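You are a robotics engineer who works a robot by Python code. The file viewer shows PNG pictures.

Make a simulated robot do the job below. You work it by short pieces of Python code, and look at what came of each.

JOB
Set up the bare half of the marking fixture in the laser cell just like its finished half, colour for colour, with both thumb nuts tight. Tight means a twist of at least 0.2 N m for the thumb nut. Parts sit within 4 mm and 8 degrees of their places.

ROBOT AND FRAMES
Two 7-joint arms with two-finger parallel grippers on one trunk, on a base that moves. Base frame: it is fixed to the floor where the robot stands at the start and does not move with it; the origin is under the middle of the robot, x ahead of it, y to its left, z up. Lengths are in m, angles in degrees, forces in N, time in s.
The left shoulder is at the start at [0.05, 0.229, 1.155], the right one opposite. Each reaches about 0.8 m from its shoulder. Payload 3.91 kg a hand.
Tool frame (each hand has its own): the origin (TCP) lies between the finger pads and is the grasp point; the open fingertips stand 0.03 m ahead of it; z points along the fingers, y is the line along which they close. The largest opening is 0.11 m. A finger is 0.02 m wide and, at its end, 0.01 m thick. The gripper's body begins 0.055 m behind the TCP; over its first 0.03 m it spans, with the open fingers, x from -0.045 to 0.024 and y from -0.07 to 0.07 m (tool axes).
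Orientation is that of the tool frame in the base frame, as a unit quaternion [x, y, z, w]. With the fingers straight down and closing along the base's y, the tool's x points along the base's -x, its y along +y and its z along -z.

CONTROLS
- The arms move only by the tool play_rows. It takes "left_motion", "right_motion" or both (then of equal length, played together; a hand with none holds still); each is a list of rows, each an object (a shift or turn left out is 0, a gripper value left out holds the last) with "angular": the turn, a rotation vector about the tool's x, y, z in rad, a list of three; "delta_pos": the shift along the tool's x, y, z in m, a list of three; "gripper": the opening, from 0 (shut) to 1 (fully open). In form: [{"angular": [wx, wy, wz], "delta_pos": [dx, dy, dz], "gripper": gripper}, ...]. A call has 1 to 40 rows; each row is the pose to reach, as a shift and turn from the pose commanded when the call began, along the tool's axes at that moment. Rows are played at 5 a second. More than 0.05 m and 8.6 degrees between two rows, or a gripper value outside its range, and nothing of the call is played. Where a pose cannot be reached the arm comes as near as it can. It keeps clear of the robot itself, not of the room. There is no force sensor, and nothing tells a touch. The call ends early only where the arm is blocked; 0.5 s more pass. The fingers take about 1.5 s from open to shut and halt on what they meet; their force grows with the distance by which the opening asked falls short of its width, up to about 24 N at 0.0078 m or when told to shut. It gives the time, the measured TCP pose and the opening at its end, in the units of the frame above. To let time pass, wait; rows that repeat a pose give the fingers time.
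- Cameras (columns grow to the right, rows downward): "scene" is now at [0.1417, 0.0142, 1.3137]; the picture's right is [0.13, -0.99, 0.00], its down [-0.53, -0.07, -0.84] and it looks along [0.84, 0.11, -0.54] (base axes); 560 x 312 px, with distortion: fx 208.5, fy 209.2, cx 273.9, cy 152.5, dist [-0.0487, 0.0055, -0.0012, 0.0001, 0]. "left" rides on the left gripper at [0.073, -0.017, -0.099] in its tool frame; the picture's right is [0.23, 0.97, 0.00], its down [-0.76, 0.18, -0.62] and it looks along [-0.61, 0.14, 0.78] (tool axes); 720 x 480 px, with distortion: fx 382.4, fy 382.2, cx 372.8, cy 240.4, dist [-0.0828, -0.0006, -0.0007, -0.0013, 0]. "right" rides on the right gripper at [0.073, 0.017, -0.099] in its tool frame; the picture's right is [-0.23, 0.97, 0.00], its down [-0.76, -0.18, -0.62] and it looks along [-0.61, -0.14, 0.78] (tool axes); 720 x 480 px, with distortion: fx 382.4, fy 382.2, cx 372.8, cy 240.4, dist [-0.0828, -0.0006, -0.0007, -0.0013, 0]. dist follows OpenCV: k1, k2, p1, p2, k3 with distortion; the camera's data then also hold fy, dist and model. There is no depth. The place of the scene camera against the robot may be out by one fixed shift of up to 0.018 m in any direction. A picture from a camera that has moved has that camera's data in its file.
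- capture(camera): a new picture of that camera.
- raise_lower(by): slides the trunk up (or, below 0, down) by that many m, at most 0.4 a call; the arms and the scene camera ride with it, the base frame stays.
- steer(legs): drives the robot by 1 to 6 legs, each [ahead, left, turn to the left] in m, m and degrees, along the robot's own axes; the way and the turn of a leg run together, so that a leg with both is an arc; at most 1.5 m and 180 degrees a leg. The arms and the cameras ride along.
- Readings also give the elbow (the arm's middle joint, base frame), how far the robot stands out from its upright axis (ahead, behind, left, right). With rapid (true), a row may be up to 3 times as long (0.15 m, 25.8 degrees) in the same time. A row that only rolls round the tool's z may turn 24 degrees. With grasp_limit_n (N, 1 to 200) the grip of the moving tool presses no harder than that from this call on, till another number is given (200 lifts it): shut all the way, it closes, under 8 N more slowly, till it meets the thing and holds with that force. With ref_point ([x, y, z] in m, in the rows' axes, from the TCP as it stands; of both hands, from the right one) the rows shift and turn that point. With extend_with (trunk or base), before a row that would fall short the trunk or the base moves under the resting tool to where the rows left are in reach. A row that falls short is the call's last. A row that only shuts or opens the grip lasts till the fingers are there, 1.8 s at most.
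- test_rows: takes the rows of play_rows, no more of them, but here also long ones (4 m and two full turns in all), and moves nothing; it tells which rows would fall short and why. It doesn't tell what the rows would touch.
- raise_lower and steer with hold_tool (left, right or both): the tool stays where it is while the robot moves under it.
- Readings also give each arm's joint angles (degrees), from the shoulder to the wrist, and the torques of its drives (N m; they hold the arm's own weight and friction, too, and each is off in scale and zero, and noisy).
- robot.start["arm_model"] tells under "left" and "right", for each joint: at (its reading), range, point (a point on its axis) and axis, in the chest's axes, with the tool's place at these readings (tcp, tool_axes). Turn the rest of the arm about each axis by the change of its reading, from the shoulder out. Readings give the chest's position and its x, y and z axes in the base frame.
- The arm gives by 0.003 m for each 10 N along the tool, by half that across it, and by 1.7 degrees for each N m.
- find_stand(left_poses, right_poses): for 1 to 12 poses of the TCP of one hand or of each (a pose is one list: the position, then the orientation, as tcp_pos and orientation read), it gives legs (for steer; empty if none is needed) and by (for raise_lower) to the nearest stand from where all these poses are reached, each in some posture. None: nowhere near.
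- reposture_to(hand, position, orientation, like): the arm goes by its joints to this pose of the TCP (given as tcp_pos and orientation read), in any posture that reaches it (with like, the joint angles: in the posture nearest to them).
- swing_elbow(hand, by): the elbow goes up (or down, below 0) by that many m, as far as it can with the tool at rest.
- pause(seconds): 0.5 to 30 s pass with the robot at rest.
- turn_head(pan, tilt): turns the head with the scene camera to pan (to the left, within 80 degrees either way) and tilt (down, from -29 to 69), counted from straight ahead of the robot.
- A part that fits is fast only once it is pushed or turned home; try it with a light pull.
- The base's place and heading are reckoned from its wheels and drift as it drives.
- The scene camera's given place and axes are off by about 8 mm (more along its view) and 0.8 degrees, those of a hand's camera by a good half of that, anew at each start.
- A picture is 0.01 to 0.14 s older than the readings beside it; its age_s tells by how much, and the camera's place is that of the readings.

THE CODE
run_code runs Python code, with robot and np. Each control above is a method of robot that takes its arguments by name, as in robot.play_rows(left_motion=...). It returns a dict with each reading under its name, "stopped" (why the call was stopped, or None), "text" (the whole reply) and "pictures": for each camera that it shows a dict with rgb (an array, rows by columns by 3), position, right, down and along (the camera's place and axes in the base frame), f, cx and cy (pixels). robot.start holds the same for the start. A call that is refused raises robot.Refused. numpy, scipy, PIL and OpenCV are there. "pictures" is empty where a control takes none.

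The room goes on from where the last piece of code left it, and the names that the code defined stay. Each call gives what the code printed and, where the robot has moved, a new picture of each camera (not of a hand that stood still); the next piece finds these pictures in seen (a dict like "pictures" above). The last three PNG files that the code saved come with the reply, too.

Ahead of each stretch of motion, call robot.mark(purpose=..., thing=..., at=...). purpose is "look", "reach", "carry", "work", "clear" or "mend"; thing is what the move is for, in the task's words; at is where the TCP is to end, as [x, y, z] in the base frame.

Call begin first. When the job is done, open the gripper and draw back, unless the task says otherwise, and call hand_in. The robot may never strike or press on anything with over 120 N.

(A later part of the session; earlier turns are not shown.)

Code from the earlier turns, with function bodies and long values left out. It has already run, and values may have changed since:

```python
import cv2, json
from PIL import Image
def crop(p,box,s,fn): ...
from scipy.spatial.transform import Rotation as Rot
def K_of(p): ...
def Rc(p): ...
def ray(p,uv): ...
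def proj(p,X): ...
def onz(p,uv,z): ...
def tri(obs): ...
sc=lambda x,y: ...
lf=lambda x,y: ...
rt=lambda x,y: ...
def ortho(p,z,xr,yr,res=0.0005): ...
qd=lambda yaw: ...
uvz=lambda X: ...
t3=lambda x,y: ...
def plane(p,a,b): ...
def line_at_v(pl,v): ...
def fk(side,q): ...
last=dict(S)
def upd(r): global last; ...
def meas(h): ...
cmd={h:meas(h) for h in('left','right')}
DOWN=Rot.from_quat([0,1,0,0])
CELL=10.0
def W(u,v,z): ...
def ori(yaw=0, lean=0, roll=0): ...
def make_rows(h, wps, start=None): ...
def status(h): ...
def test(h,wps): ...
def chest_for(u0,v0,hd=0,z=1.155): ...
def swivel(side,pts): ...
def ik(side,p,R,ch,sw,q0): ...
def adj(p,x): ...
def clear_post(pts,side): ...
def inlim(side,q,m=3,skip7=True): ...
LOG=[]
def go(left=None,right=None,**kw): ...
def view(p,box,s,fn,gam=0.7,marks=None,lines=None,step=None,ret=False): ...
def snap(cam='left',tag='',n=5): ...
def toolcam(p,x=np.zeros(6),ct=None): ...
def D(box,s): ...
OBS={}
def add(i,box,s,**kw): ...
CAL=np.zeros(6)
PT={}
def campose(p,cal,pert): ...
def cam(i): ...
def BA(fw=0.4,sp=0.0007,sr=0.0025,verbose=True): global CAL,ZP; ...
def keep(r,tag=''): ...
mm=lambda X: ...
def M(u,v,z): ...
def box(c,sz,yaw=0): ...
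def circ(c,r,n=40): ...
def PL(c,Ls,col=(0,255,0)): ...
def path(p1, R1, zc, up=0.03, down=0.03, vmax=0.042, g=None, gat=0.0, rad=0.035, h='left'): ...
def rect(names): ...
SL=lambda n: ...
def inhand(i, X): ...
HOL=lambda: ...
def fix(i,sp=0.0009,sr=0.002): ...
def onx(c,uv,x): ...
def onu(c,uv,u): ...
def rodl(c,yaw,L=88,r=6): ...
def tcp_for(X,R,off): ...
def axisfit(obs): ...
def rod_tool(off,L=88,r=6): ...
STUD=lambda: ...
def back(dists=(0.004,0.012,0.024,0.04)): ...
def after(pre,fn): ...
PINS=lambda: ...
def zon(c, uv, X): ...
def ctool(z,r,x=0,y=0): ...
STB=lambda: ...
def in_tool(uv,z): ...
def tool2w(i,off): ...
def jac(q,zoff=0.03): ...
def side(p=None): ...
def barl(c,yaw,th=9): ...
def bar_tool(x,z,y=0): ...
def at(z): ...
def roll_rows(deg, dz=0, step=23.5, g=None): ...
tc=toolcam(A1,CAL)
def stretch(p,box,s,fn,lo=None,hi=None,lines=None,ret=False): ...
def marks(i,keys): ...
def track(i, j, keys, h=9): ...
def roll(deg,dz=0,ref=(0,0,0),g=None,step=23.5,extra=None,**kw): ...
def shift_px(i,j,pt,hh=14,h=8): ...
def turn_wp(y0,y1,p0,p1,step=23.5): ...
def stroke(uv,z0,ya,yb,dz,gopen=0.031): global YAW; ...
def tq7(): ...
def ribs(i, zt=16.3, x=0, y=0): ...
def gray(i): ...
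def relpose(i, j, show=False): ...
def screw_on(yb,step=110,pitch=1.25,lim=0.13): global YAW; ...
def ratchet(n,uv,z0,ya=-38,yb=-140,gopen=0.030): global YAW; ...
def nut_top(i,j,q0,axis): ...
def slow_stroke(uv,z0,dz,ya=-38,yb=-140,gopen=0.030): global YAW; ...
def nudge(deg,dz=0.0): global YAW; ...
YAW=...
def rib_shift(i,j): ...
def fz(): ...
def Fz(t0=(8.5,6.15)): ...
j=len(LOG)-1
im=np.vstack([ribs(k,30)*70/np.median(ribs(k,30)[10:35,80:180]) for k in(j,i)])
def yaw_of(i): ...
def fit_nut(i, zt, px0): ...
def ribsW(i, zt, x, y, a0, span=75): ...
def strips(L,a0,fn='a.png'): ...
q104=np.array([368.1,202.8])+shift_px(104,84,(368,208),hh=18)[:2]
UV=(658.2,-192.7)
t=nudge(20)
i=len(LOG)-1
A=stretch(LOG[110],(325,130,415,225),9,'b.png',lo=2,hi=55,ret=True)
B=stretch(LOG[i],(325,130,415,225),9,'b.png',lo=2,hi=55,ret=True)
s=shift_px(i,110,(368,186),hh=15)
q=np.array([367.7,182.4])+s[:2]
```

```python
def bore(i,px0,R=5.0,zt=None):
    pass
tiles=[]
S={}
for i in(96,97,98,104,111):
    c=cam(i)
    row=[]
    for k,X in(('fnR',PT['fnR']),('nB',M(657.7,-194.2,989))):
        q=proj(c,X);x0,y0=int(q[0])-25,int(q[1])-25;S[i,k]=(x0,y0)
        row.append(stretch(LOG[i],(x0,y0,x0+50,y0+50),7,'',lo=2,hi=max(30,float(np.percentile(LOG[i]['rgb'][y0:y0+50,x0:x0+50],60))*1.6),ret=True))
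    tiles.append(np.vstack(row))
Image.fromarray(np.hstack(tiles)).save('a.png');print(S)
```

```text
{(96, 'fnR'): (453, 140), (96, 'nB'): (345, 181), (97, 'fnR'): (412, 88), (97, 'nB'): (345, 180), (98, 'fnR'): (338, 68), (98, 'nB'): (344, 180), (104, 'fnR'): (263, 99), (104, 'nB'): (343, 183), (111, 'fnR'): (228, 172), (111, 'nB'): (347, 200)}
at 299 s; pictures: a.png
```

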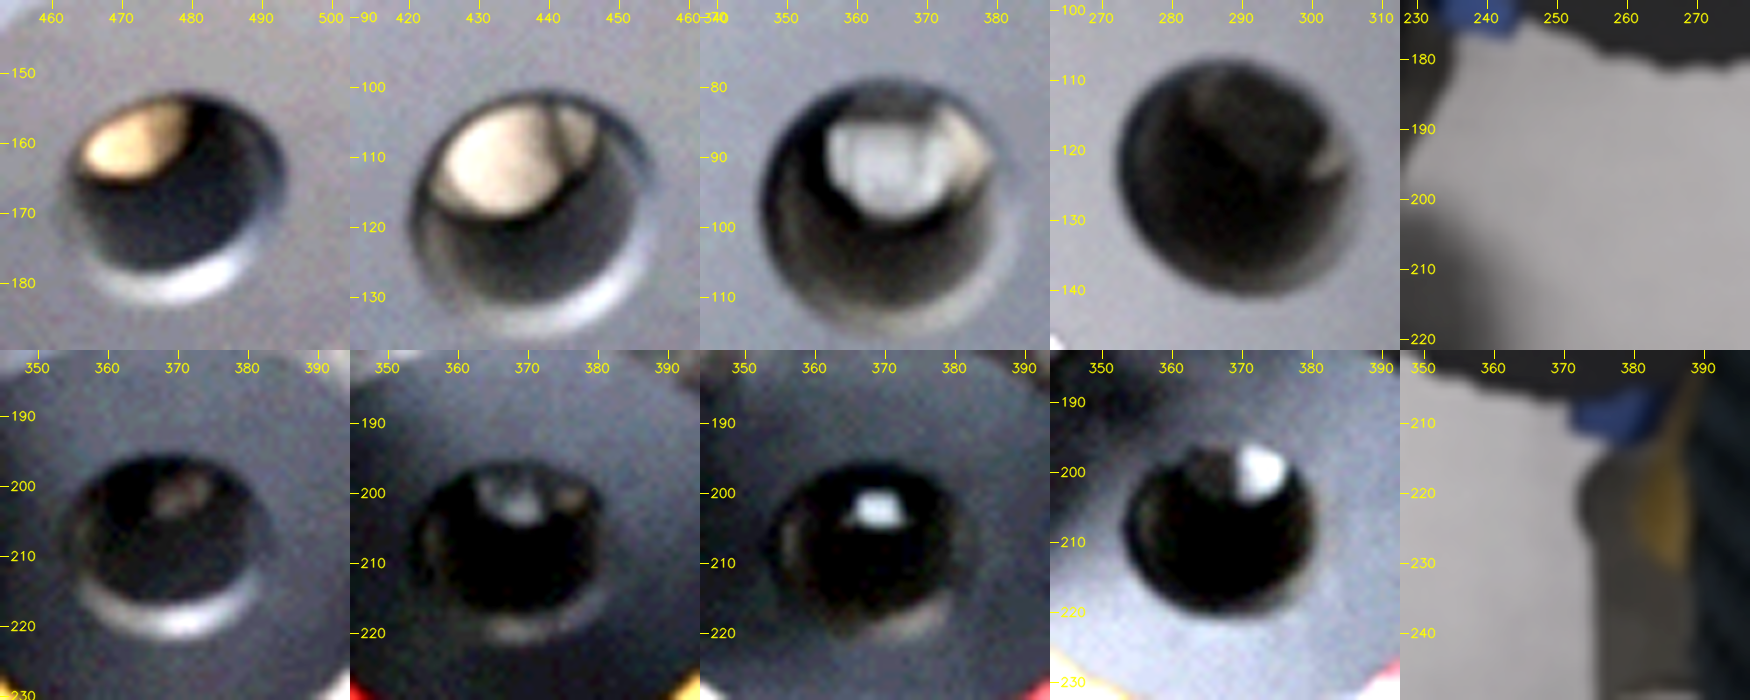

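```python
oF={96:(477.7,168.0),97:(437.7,117.8),98:(364.5,97.2),104:(289.8,123.8)};oB={96:(368.5,207.8),97:(368.5,208),98:(368,207.8),104:(367.6,208)}
cs={i:campose(LOG[i],CAL,np.zeros(6)) for i in oF}
for nm,o in(('fnR',oF),('nB',oB)):
    X,e=tri([(cs[i],np.array(o[i])) for i in o]);print(nm,np.round(1e3*uvz(X),2),e)
# depth of the stud's tip under the top, from its far edge in the bore
def tipdepth(i,cpx,epx,z0):
    c=cs[i];C=onz(c,cpx,z0);out=[]
    for d in np.arange(4,12,0.1):
        Q=onz(c,epx,z0-d/1e3);out.append((abs(np.linalg.norm((Q-C)[:2])*1e3-3.3),d))
    return round(min(out)[1],1)
print('fin',tipdepth(98,oF[98],(364,99.3),0.9895),tipdepth(97,oF[97],(436,117.8),0.9895),tipdepth(96,oF[96],(471.5,164.7),0.9895))
print('B',tipdepth(98,oB[98],(369,204.6),0.9895),tipdepth(97,oB[97],(369,204.3),0.9895),tipdepth(104,oB[104],(370,204.6),0.9895))
cs[78]=campose(LOG[78],CAL,np.zeros(6));print('A',tipdepth(78,(368.3,209),(369,204.8),0.9895))
```

```text
fnR [ 657.43 -156.7   991.26] [array([0.1, 0.5]), array([-0.2, -0.4]), array([-0.4,  0.1]), array([ 0.3, -0.2])]
nB [ 657.18 -194.35  990.32] [array([ 0.4, -0.3]), array([-0. , -0.3]), array([0.1, 0.2]), array([0.4, 0.5])]
fin 8.2 8.5 8.6
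B 7.0 7.4 7.0
A 7.6
at 299 s; pictures: none, as the robot has not moved
```

```python
robot.mark(purpose='clear',thing='thumb nut',at=M(656.5,-194.8,1028).tolist())
r=go(left=[dict(p=M(657.6,-193.5,1005),n=1),dict(p=M(656.8,-194.5,1015),n=1),dict(p=M(656.5,-194.8,1024),n=1)])
robot.mark(purpose='reach',thing='thumb nut',at=M(658.4,-306.3,1023.5).tolist())
r=go(left=path(M(658.4,-306.3,1023.5),ori(YAW),1.034,up=0.002,down=0.002))
p=snap('left','tips over nutA');i=len(LOG)-1
stretch(p,(310,120,430,240),8,'b.png',lo=2,hi=90,lines=PL(tc,[ctool(33.5,12.2),ctool(33.5,5.3)]))
```

```text
left t 300.9 uvz [ 0.658  -0.1951  1.0246] yaw/lean/roll [-175.3   -0.1    0. ] w 0.017 meas-cmd mm [ 1.5 -0.3  0.6] 
   elbow [0.4755 0.0313 1.1456] q [77.4, 76.1, -64.6, 111.3, 91.9, -103.3, -120.4] tq [8.28, 2.11, 6.18, -0.36, -0.06, 0.16, 0.08] chest z 1.1562
left t 302.7 uvz [ 0.6577 -0.307   1.022 ] yaw/lean/roll [-175.3   -0.1    0. ] w 0.017 meas-cmd mm [-0.7 -0.7 -1.5] 
   elbow [ 0.5428 -0.0398  1.138 ] q [81.6, 57.7, -68.9, 108.7, 90.1, -104.7, -104.9] tq [11.36, 1.11, 6.31, -0.13, 0.03, 0.18, 0.14] chest z 1.1557
pic 112 tips over nutA
at 303 s; pictures: scene, right, left, b.png
```

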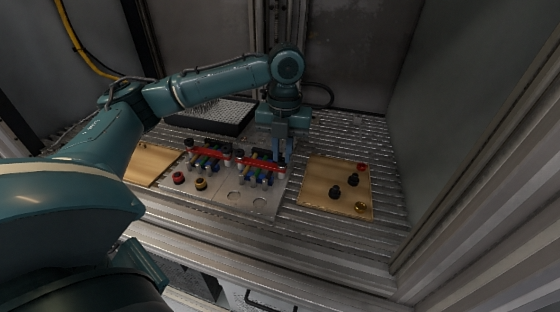

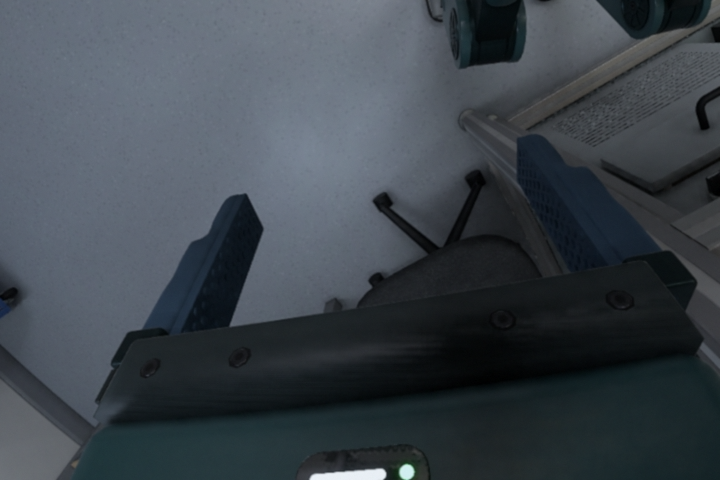

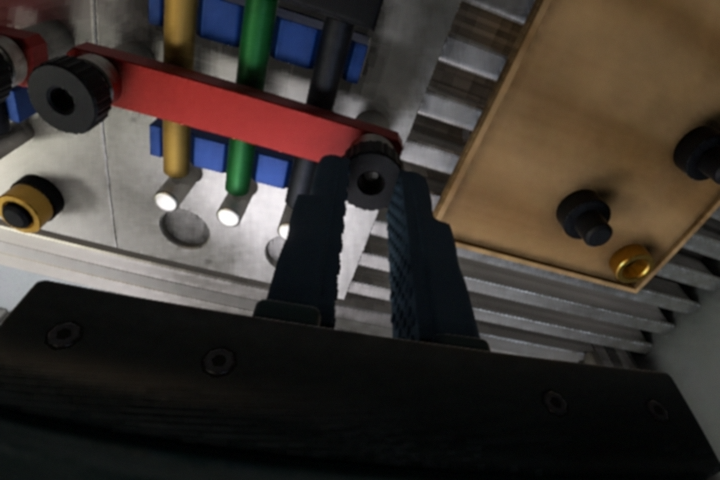

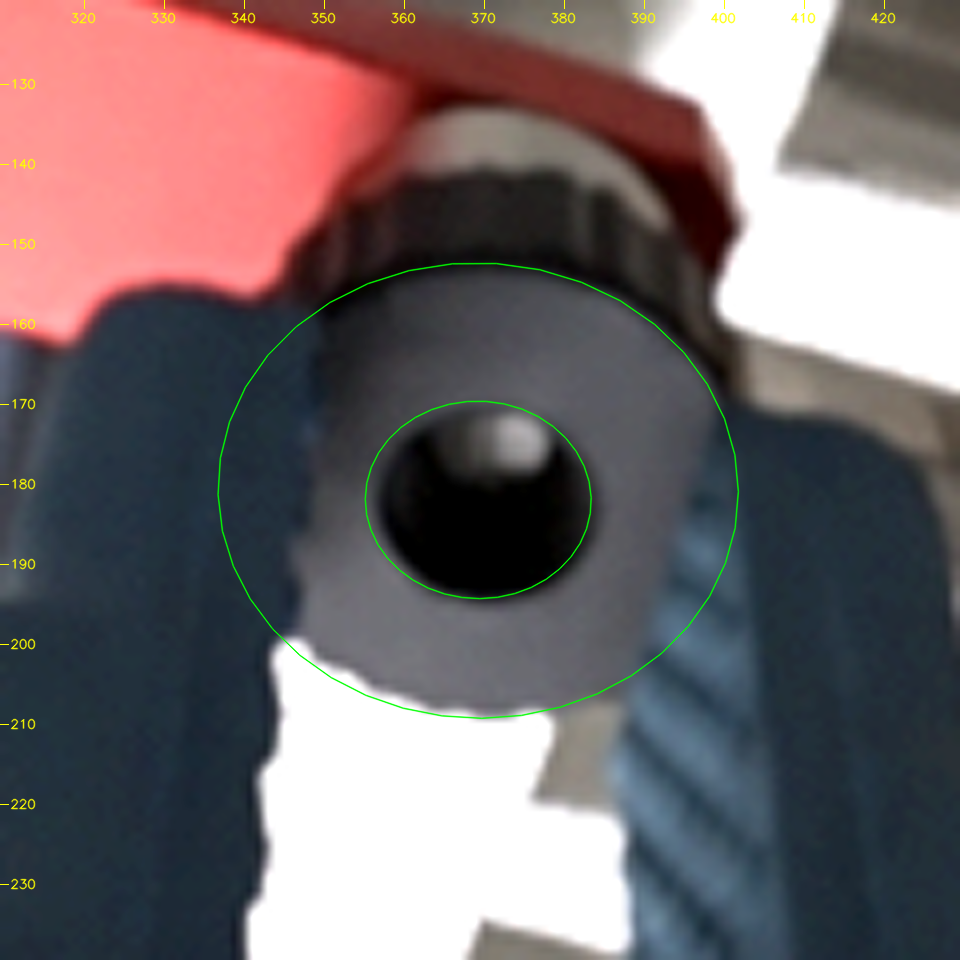

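```python
robot.mark(purpose='work',thing='thumb nut',at=M(658.4,-306.3,1019.5).tolist())
r=go(left=[dict(p=M(658.4,-306.4+k,z),n=1) for z,k in((1019,0),(1012,0.3),(1004,0.7),(997.5,1.0))]);print('Fz',Fz((11.3,6.3)),'side',side())
p=snap('left','press nutA');j=len(LOG)-1
t=nudge(22);i=len(LOG)-1;print('Fz',Fz((11.3,6.3)),'side',side(),'tq7',t)
A=stretch(LOG[j],(325,130,415,225),9,'b.png',lo=2,hi=55,ret=True);B=stretch(LOG[i],(325,130,415,225),9,'b.png',lo=2,hi=55,ret=True)
Image.fromarray(np.hstack([A,B])).save('b.png')
q0=np.array([370.3,182.6]);qj=q0+shift_px(j,112,(370,184),hh=15)[:2];qi=qj+shift_px(i,j,tuple(qj+[0,2]),hh=15)[:2];print(qj,qi)
strips([(112,33.5,q0),(j,30.5,qj),(i,30.5,qi)],-186)
```

```text
left t 303.8 uvz [ 0.658  -0.3065  1.0207] yaw/lean/roll [-175.2   -1.2    0.7] w 0.017 meas-cmd mm [-0.4 -1.1 23.2] 
   elbow [ 0.5359 -0.0406  1.1311] q [80.6, 58.2, -68.6, 109.1, 89.0, -103.4, -105.4] tq [-7.33, -0.55, -8.32, -0.36, -0.06, 0.78, 0.17] chest z 1.1561
Fz [48.4 48. ] side [-1.4  2.7]
pic 113 press nutA
left t 304.8 uvz [ 0.6581 -0.3069  1.0207] yaw/lean/roll [163.3  -1.    0.2] w 0.0171 meas-cmd mm [-0.3 -1.5 23.2] 
   elbow [ 0.5397 -0.0363  1.1366] q [81.7, 58.3, -69.9, 108.9, 89.5, -103.0, -127.0] tq [-6.58, -0.84, -7.56, -1.38, -0.63, 0.78, -0.18] chest z 1.1564
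pic 114 nutB yaw -197
Fz [46.5 45.5] side [-3.9  1.8] tq7 -0.18
[369.9  184.41] [367.38 183.49]
at 305 s; pictures: scene, right, left, b.png, a.png
```

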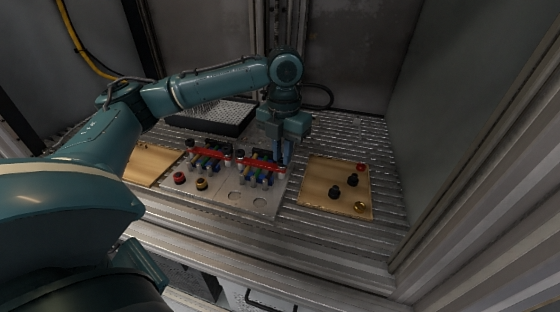

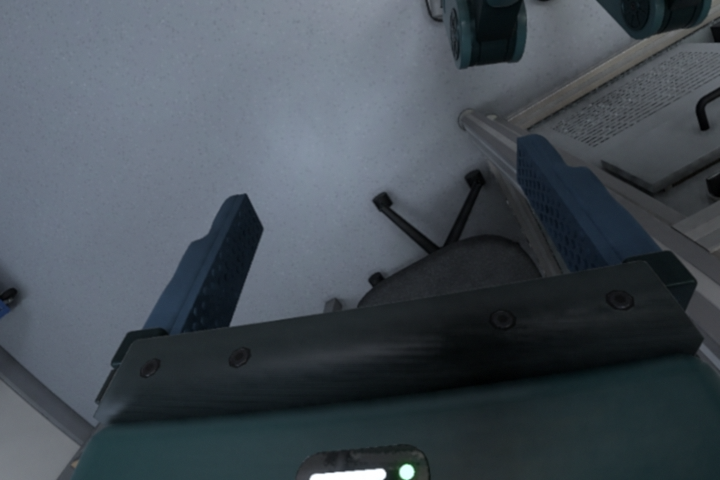

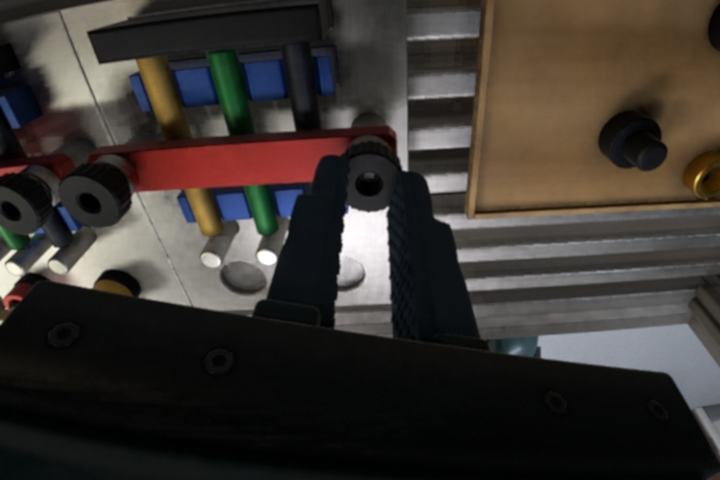

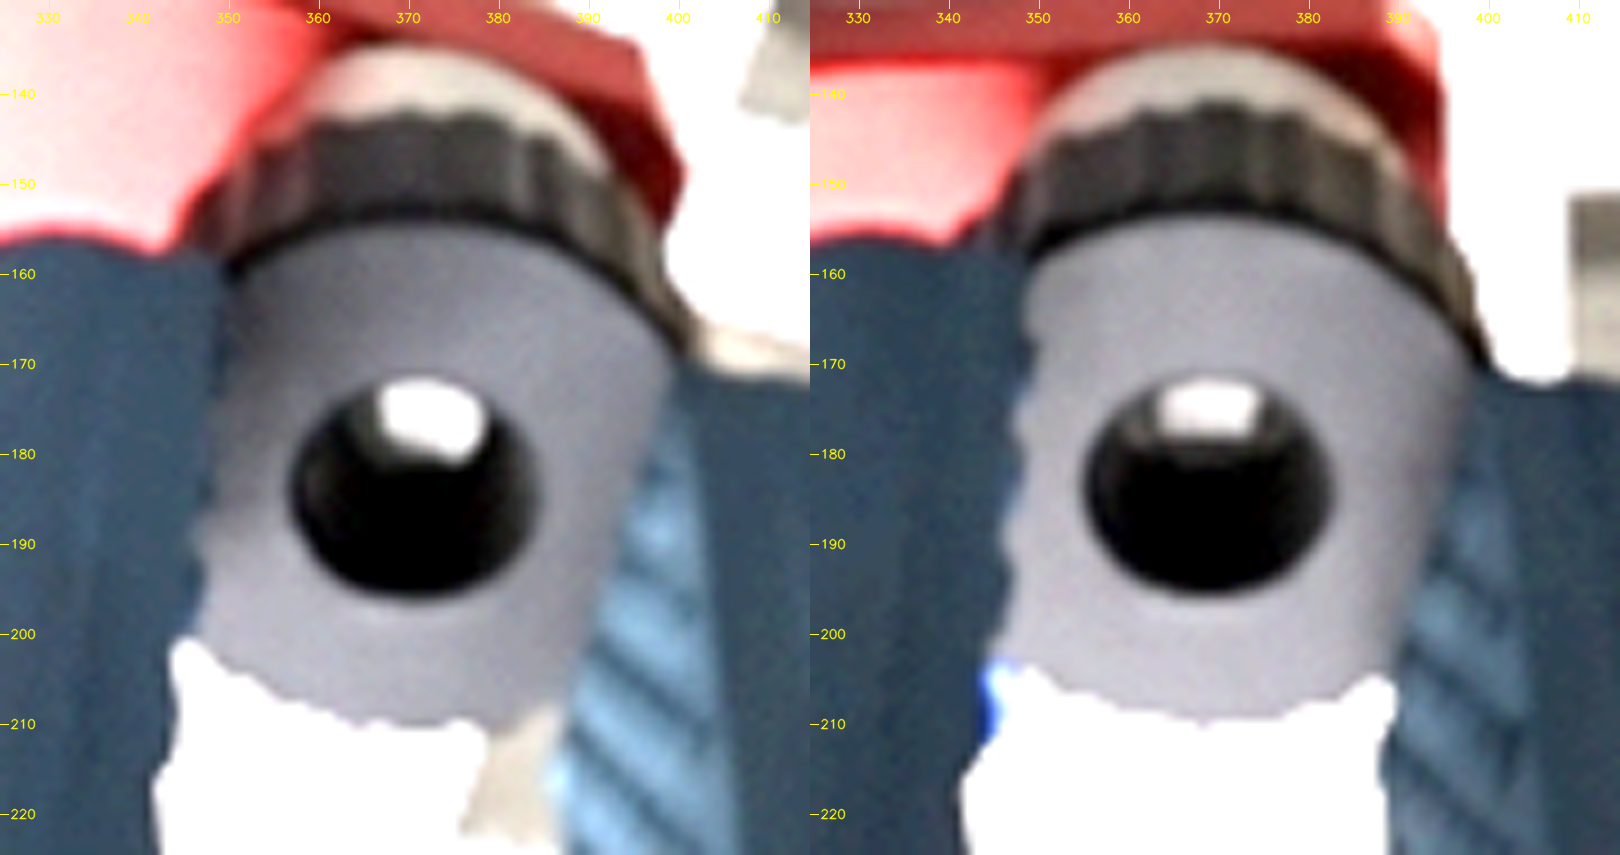

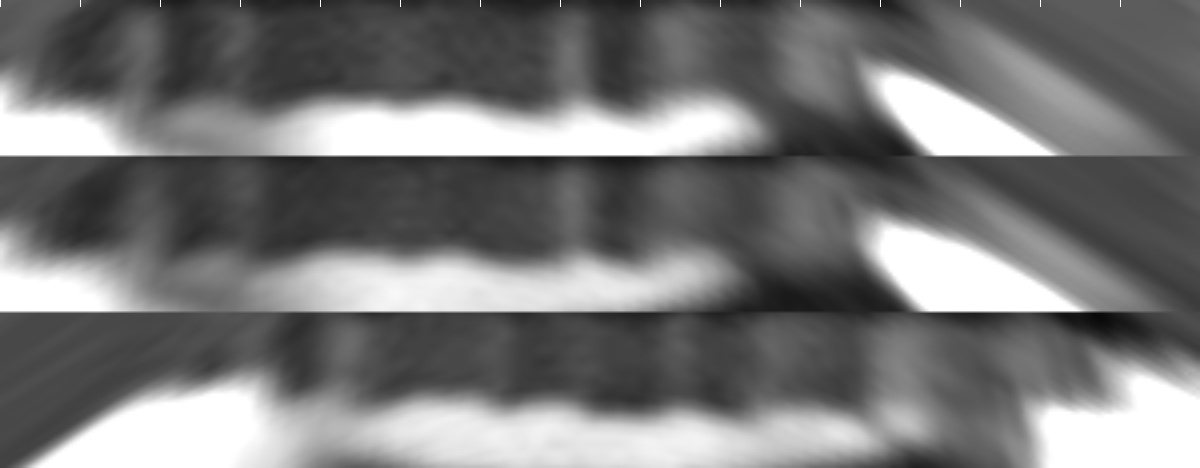

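```python
j=len(LOG)-1
t=nudge(22);i=len(LOG)-1;print('Fz',Fz((11.3,6.3)),'side',side(),'tq7',t)
A=stretch(LOG[j],(325,130,415,225),9,'b.png',lo=2,hi=55,ret=True);B=stretch(LOG[i],(325,130,415,225),9,'b.png',lo=2,hi=55,ret=True)
Image.fromarray(np.hstack([A,B])).save('b.png')
q114=np.array([368.8,183.7]);qi=q114+shift_px(i,j,tuple(q114+[0,2]),hh=15)[:2];print(qi)
strips([(113,30.5,(370.6,184.2)),(j,30.5,q114),(i,30.5,qi)],-200)
```

```text
left t 305.8 uvz [ 0.6565 -0.3073  1.0218] yaw/lean/roll [141.6  -0.7  -0.4] w 0.0172 meas-cmd mm [-1.9 -1.9 24.3] 
   elbow [ 0.5413 -0.0424  1.1362] q [81.4, 58.1, -69.6, 108.9, 89.5, -103.6, -148.4] tq [-5.66, -1.38, -7.37, -1.24, -0.63, 1.49, -0.31] chest z 1.1564
pic 115 nutB yaw -219
Fz [44.3 45.2] side [-5.1  4.8] tq7 -0.31
[367.62 179.81]
at 306 s; pictures: scene, left, b.png, a.png
```

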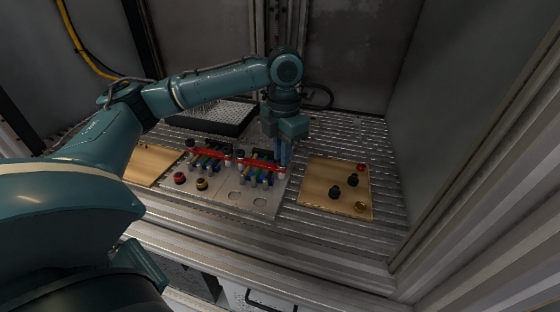

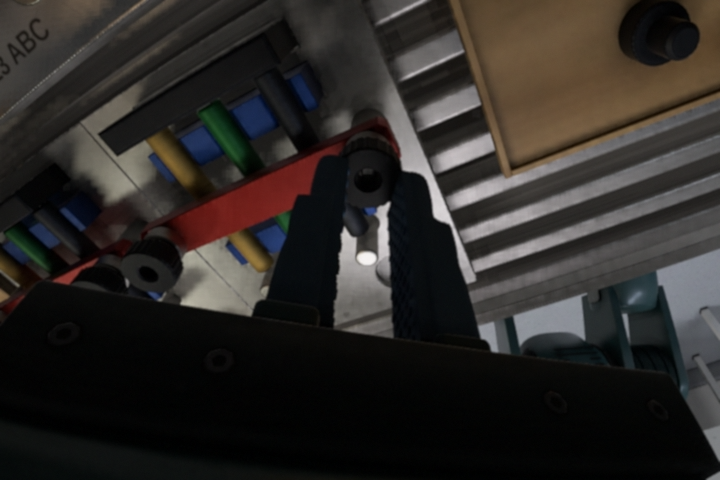

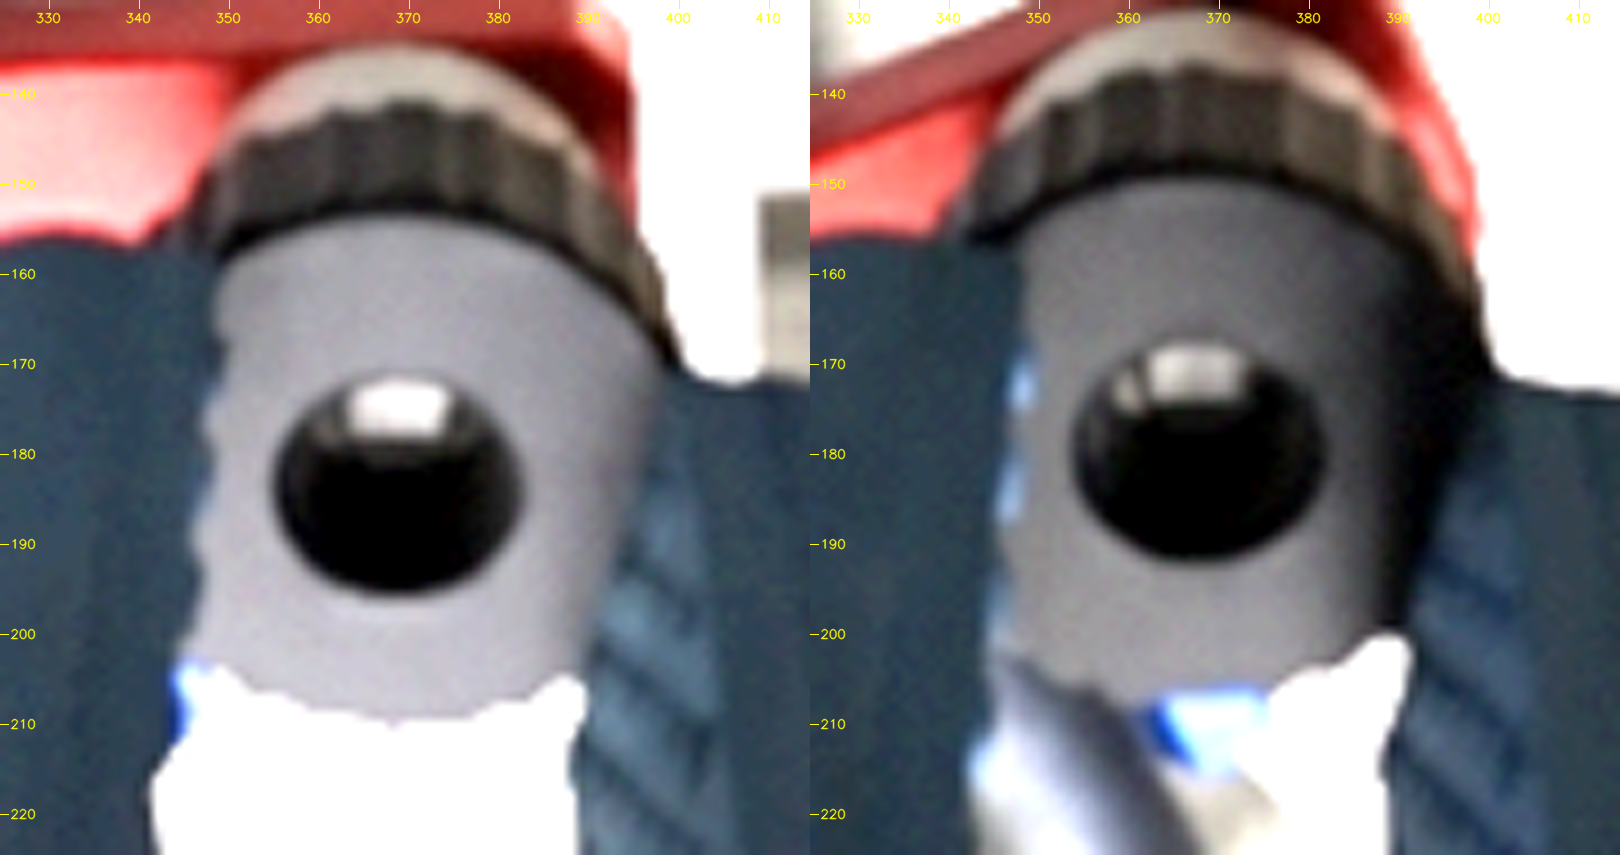

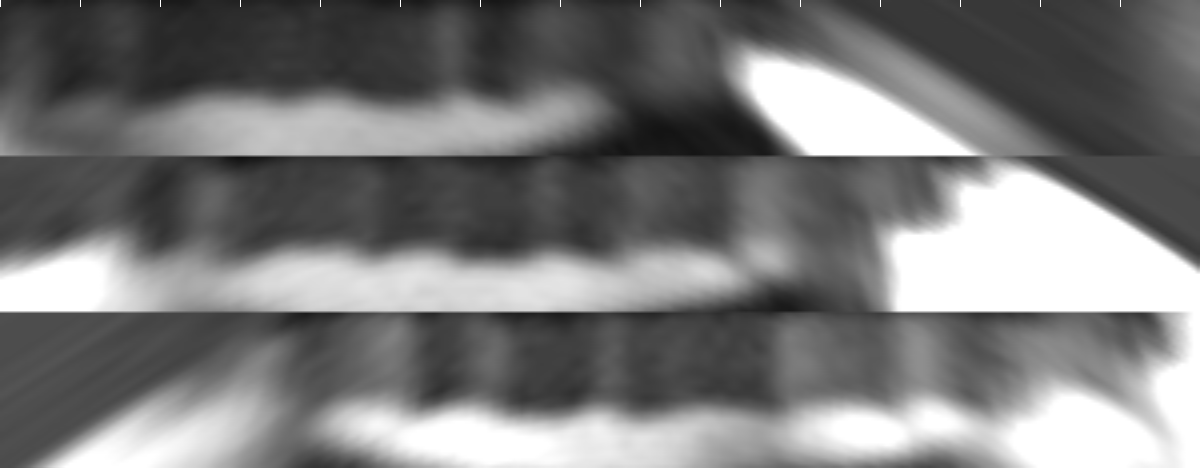

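```python
robot.mark(purpose='clear',thing='thumb nut',at=M(657.2,-306.3,1030).tolist())
pre=[dict(p=M(658.1,-305.6,1006),n=1),dict(p=M(657.5,-306.0,1016),n=1),dict(p=M(657.2,-306.3,1025),n=1)]
r=go(left=pre)
R13=ori(-130)
wp=path(M(646.6,-442.2,991),R13,1.040,up=0.002,down=0.015,g=0.030,gat=0.05)
t=test('left',wp)
robot.mark(purpose='reach',thing='mandrel',at=M(646.6,-442.2,969).tolist())
r=go(left=wp)
p=snap('left','m1 hover');i=len(LOG)-1
c=cam(i)
def MAND(X,zb=924.0): 
    u,v,z=mm(X);return [circ(M(u,v,z),6.5),circ(M(u,v,z-1.5),8),circ(M(u,v,z-17),13.5),circ(M(u,v,z-29),13.5)]
view(p,(290,90,450,230),6,'a.png',gam=0.5,lines=PL(c,MAND(PT['m1top']),(255,0,255)))
```

```text
left t 306.8 uvz [ 0.6588 -0.3066  1.026 ] yaw/lean/roll [140.7  -0.    0.1] w 0.0169 meas-cmd mm [ 1.6 -0.3  1. ] 
   elbow [ 0.5402 -0.0425  1.1389] q [82.0, 57.7, -69.0, 108.6, 90.5, -104.8, -149.0] tq [11.81, 0.67, 6.55, -0.44, -0.04, 0.14, 0.06] chest z 1.1574
13 every row is in reach
left t 310.3 uvz [ 0.6469 -0.4434  0.9928] yaw/lean/roll [-130.     0.1   -0.2] w 0.0296 meas-cmd mm [ 0.3 -1.2  1.8] 
   elbow [ 0.5868 -0.1523  1.1394] q [86.2, 35.6, -79.9, 98.2, 88.2, -98.2, -47.6] tq [14.59, -0.61, 6.58, -0.06, 0.09, -0.05, 0.1] chest z 1.1544
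pic 116 m1 hover
at 310 s; pictures: scene, right, left, a.png
```

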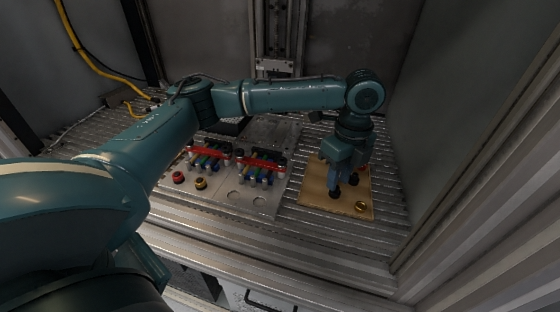

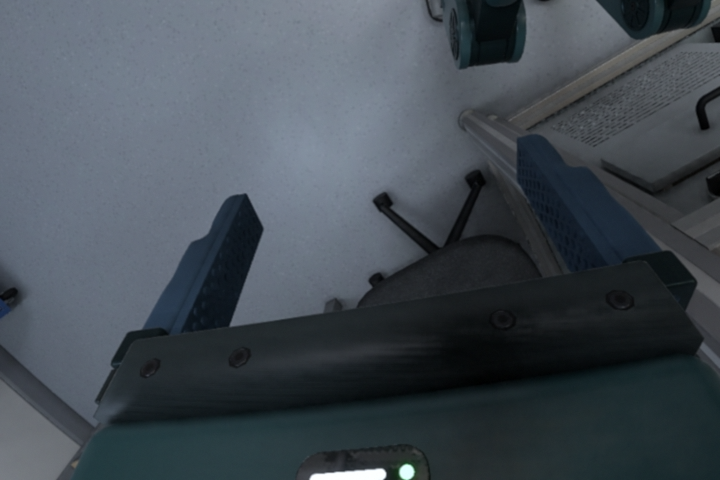

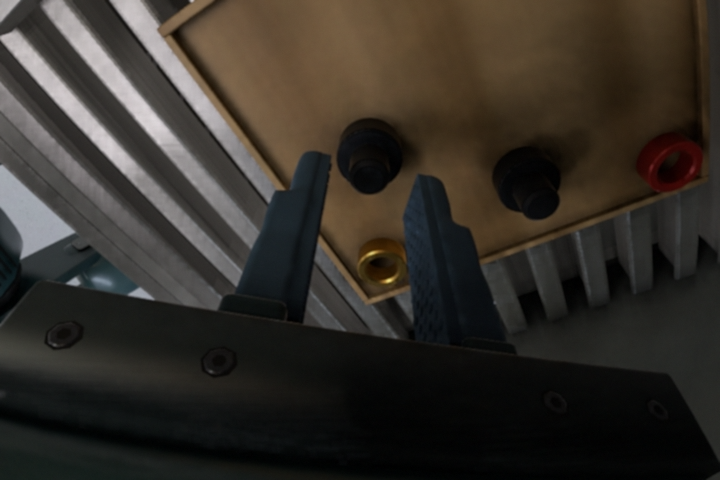

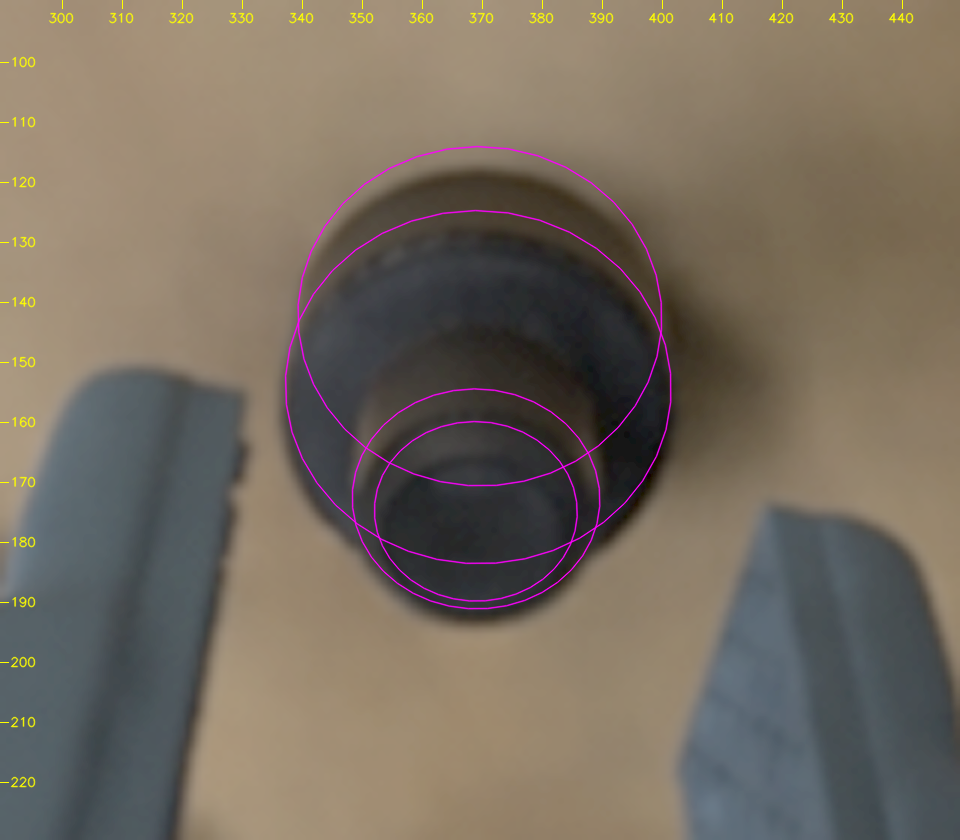

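```python
o=in_tool((369,179.3),37.6);print(o)
pc=cmd['left'][0]+R13.apply([o[0]/1e3,o[1]/1e3,0]);u,v,_=1e3*uvz(pc);print(u,v)
r=go(left=[dict(p=M(u,v,982),n=1),dict(p=M(u,v,973),n=1),dict(p=M(u,v,969),n=1),dict(g=0,n=1)])
print(side())
p=snap('left','m1 grip');i=len(LOG)-1
def MT(zt,x=0,y=0): return [ctool(zt,6,x,y),ctool(zt+2,8,x,y),ctool(zt+17.5,13.8,x,y),ctool(zt+29,13.8,x,y)]
stretch(p,(310,120,430,240),8,'b.png',lo=2,hi=70,lines=PL(tc,MT(15.7)))
```

```text
[-1.06  0.09 37.6 ]
645.987589133613 -443.0698579945779
left t 311.9 uvz [ 0.6466 -0.444   0.9695] yaw/lean/roll [-130.     0.1   -0.2] w 0.0145 meas-cmd mm [ 0.6 -1.   0.5] 
   elbow [ 0.5898 -0.1532  1.1281] q [83.9, 35.5, -81.0, 98.3, 86.2, -96.2, -47.7] tq [14.18, -0.37, 6.42, 0.17, 0.05, 0.03, 0.1] chest z 1.1544
[ 0.1 -0.3]
pic 117 m1 grip
at 312 s; pictures: scene, left, b.png
```

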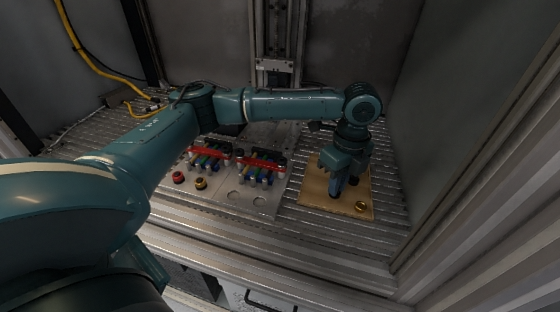

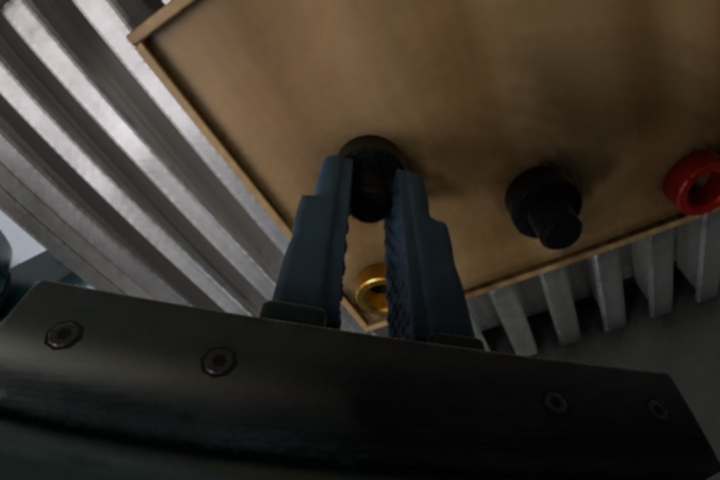

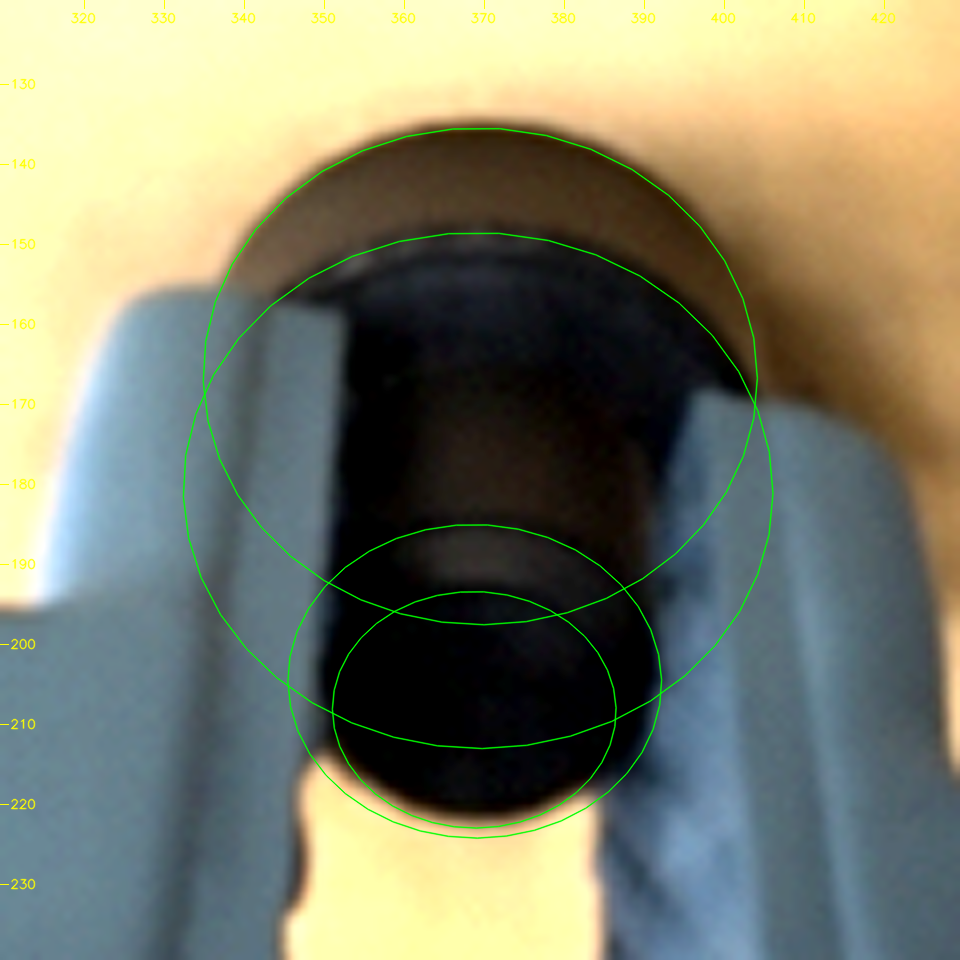

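```python
print([mm(PT[k]) for k in('bpL','bpM','bpR','goldtop')])
robot.mark(purpose='carry',thing='mandrel',at=M(563.7,-219.5,974).tolist())
wp=path(M(563.4,-219.5,984),R13,1.024,up=0.03,down=0.02);t=test('left',wp)
if 'every row' in t['text']:
    r=go(left=wp)
    p=snap('left','m1 over pL');i=len(LOG)-1;c=cam(i)
    mk=marks(i,['pR','bpL','bpM','bpR','goldtop','fp1','fp2','fp3','fnR','clF']);print(mk)
    view(p,(300,100,440,240),6,'a.png',gam=0.6,lines=PL(tc,MT(15.7,0.3))+PL(c,[circ(PT['pL'],15)],(255,0,255)))
    view(p,(120,0,640,330),2.5,'b.png',gam=0.6,marks=list(mk.values()),lines=PL(c,PINS()+[circ(PT['pR'],15)]))
```

```text
[array([ 605.9, -221.2,  964.6]), array([ 606.1, -250.8,  964.8]), array([ 606.4, -280.5,  965. ]), array([ 563. , -134.4,  956.9])]
12 every row is in reach
left t 314.8 uvz [ 0.5633 -0.2197  0.9859] yaw/lean/roll [-130.     0.1   -0.2] w 0.0145 meas-cmd mm [-0.1 -0.2  1.9] 
   elbow [0.439  0.0522 1.1483] q [79.7, 83.4, -74.5, 132.9, 93.0, -94.7, -60.4] tq [6.23, 1.37, 5.14, -0.33, -0.03, 0.16, 0.06] chest z 1.1543
pic 118 m1 over pL
{'pR': array([428.9, 263.6]), 'bpL': array([489.3, 157.1]), 'bpM': array([512.3, 224. ]), 'bpR': array([530.3, 276.8]), 'goldtop': array([217.6, -60.2]), 'fp1': array([ 352.8, -178. ]), 'fp2': array([ 292.4, -260.5]), 'fp3': array([387.8, 325.7]), 'fnR': array([ 664.3, -164.2]), 'clF': array([251.9, 101.2])}
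at 315 s; pictures: scene, left, a.png, b.png
```

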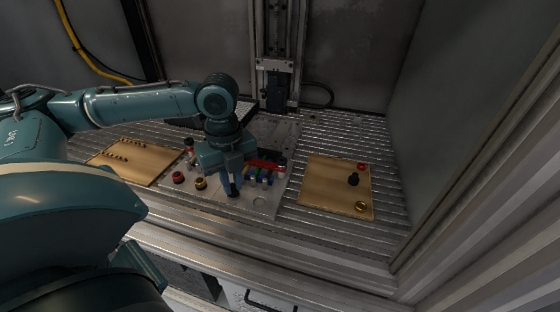

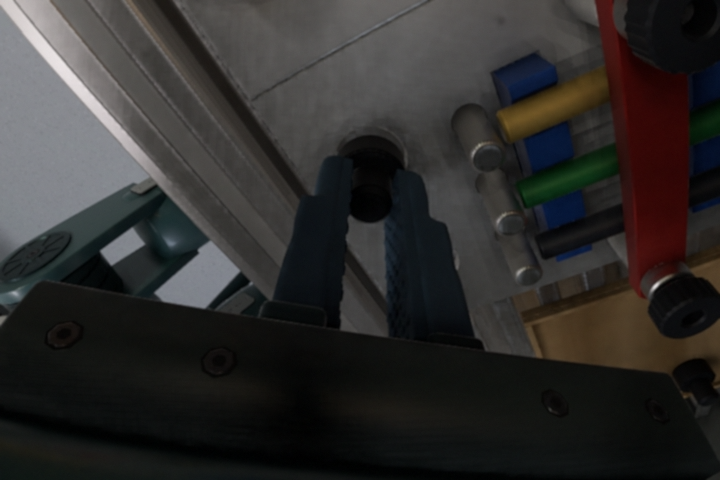

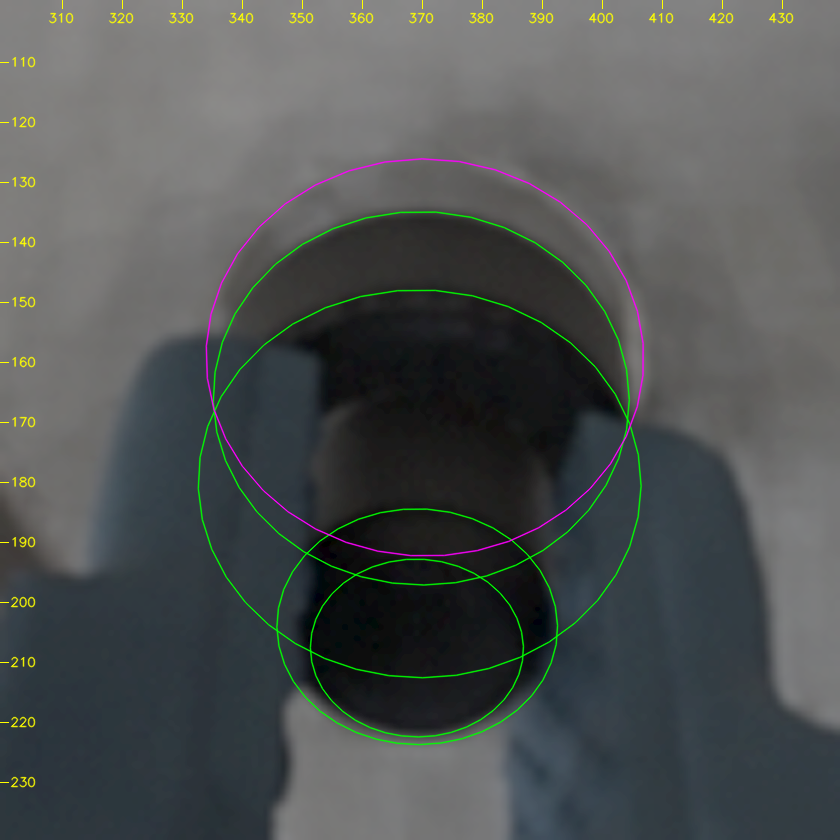

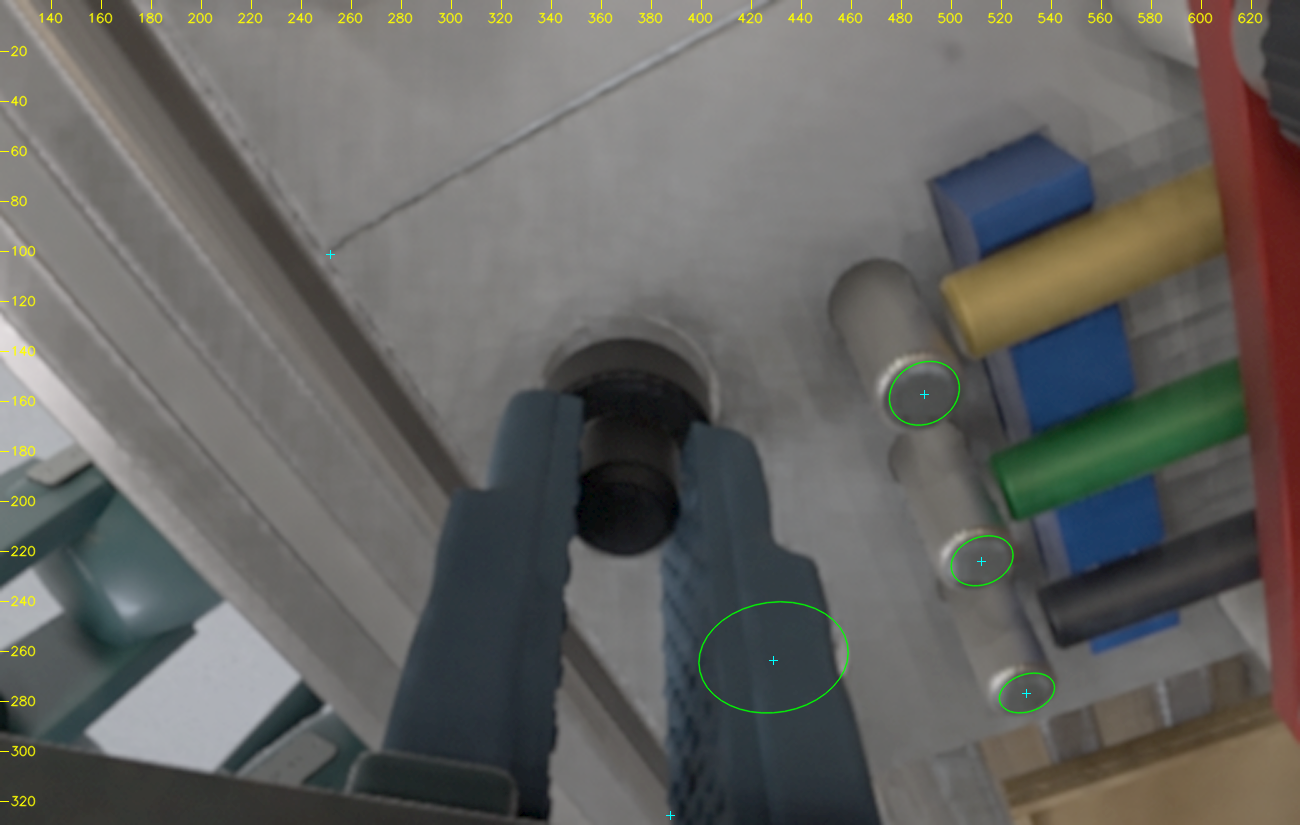

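```python
r=go(left=[dict(p=M(563.6,-219.6,z),n=1) for z in(980,976,973.5,972)]);print('side',side(),'Fz',Fz((6.2,5.15)))
p=snap('left','m1 in pL');i=len(LOG)-1;c=cam(i)
OBS[118]=dict(bpL=(489,157.8),bpM=(511,223.8),bpR=(529.5,276.6),clF=(251,100));fix(118)
track(i,118,['bpL','bpM','bpR','clF']);fix(i,sp=0.002);print('tcp',mm(tool2w(i,[0,0,0])),'peg top',mm(tool2w(i,[0.3,0,15.7])),shift_px(i,118,(369,205),hh=19))
view(p,(300,100,440,240),6,'a.png',gam=0.6,lines=PL(tc,MT(15.7,0.3))+PL(cam(i),[circ(PT['pL'],15)],(255,0,255)))
```

```text
left t 315.8 uvz [ 0.5645 -0.2213  0.9748] yaw/lean/roll [-130.     0.2   -0.1] w 0.0145 meas-cmd mm [ 0.9 -1.7  2.8] 
   elbow [0.4406 0.0534 1.1498] q [78.3, 83.5, -75.3, 133.0, 91.4, -93.2, -60.5] tq [5.15, 0.72, 4.36, -0.68, 0.03, 0.07, 0.12] chest z 1.1544
side [ 0.1 -0.2] Fz [4.  3.1]
pic 119 m1 in pL
fix 118 [ 0.2 -0.2 -0. ] [-0.06  0.03  0.12] {'bpL': [-0.4, -0.9], 'bpM': [0.6, 0.1], 'bpR': [-0.1, 0.2], 'clF': [0.1, 0.5]}
fix 119 [-0.   0.2  2.4] [-0.01  0.06  0.23] {'bpL': [-0.3, -0.5], 'bpM': [0.1, 0.4], 'bpR': [0.5, -0.3], 'clF': [-0.1, 0.5]}
tcp [ 563.6 -219.4  974.4] peg top [ 563.8 -219.2  958.7] [ 0.03 -0.08  0.99]
at 316 s; pictures: scene, left, a.png
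```

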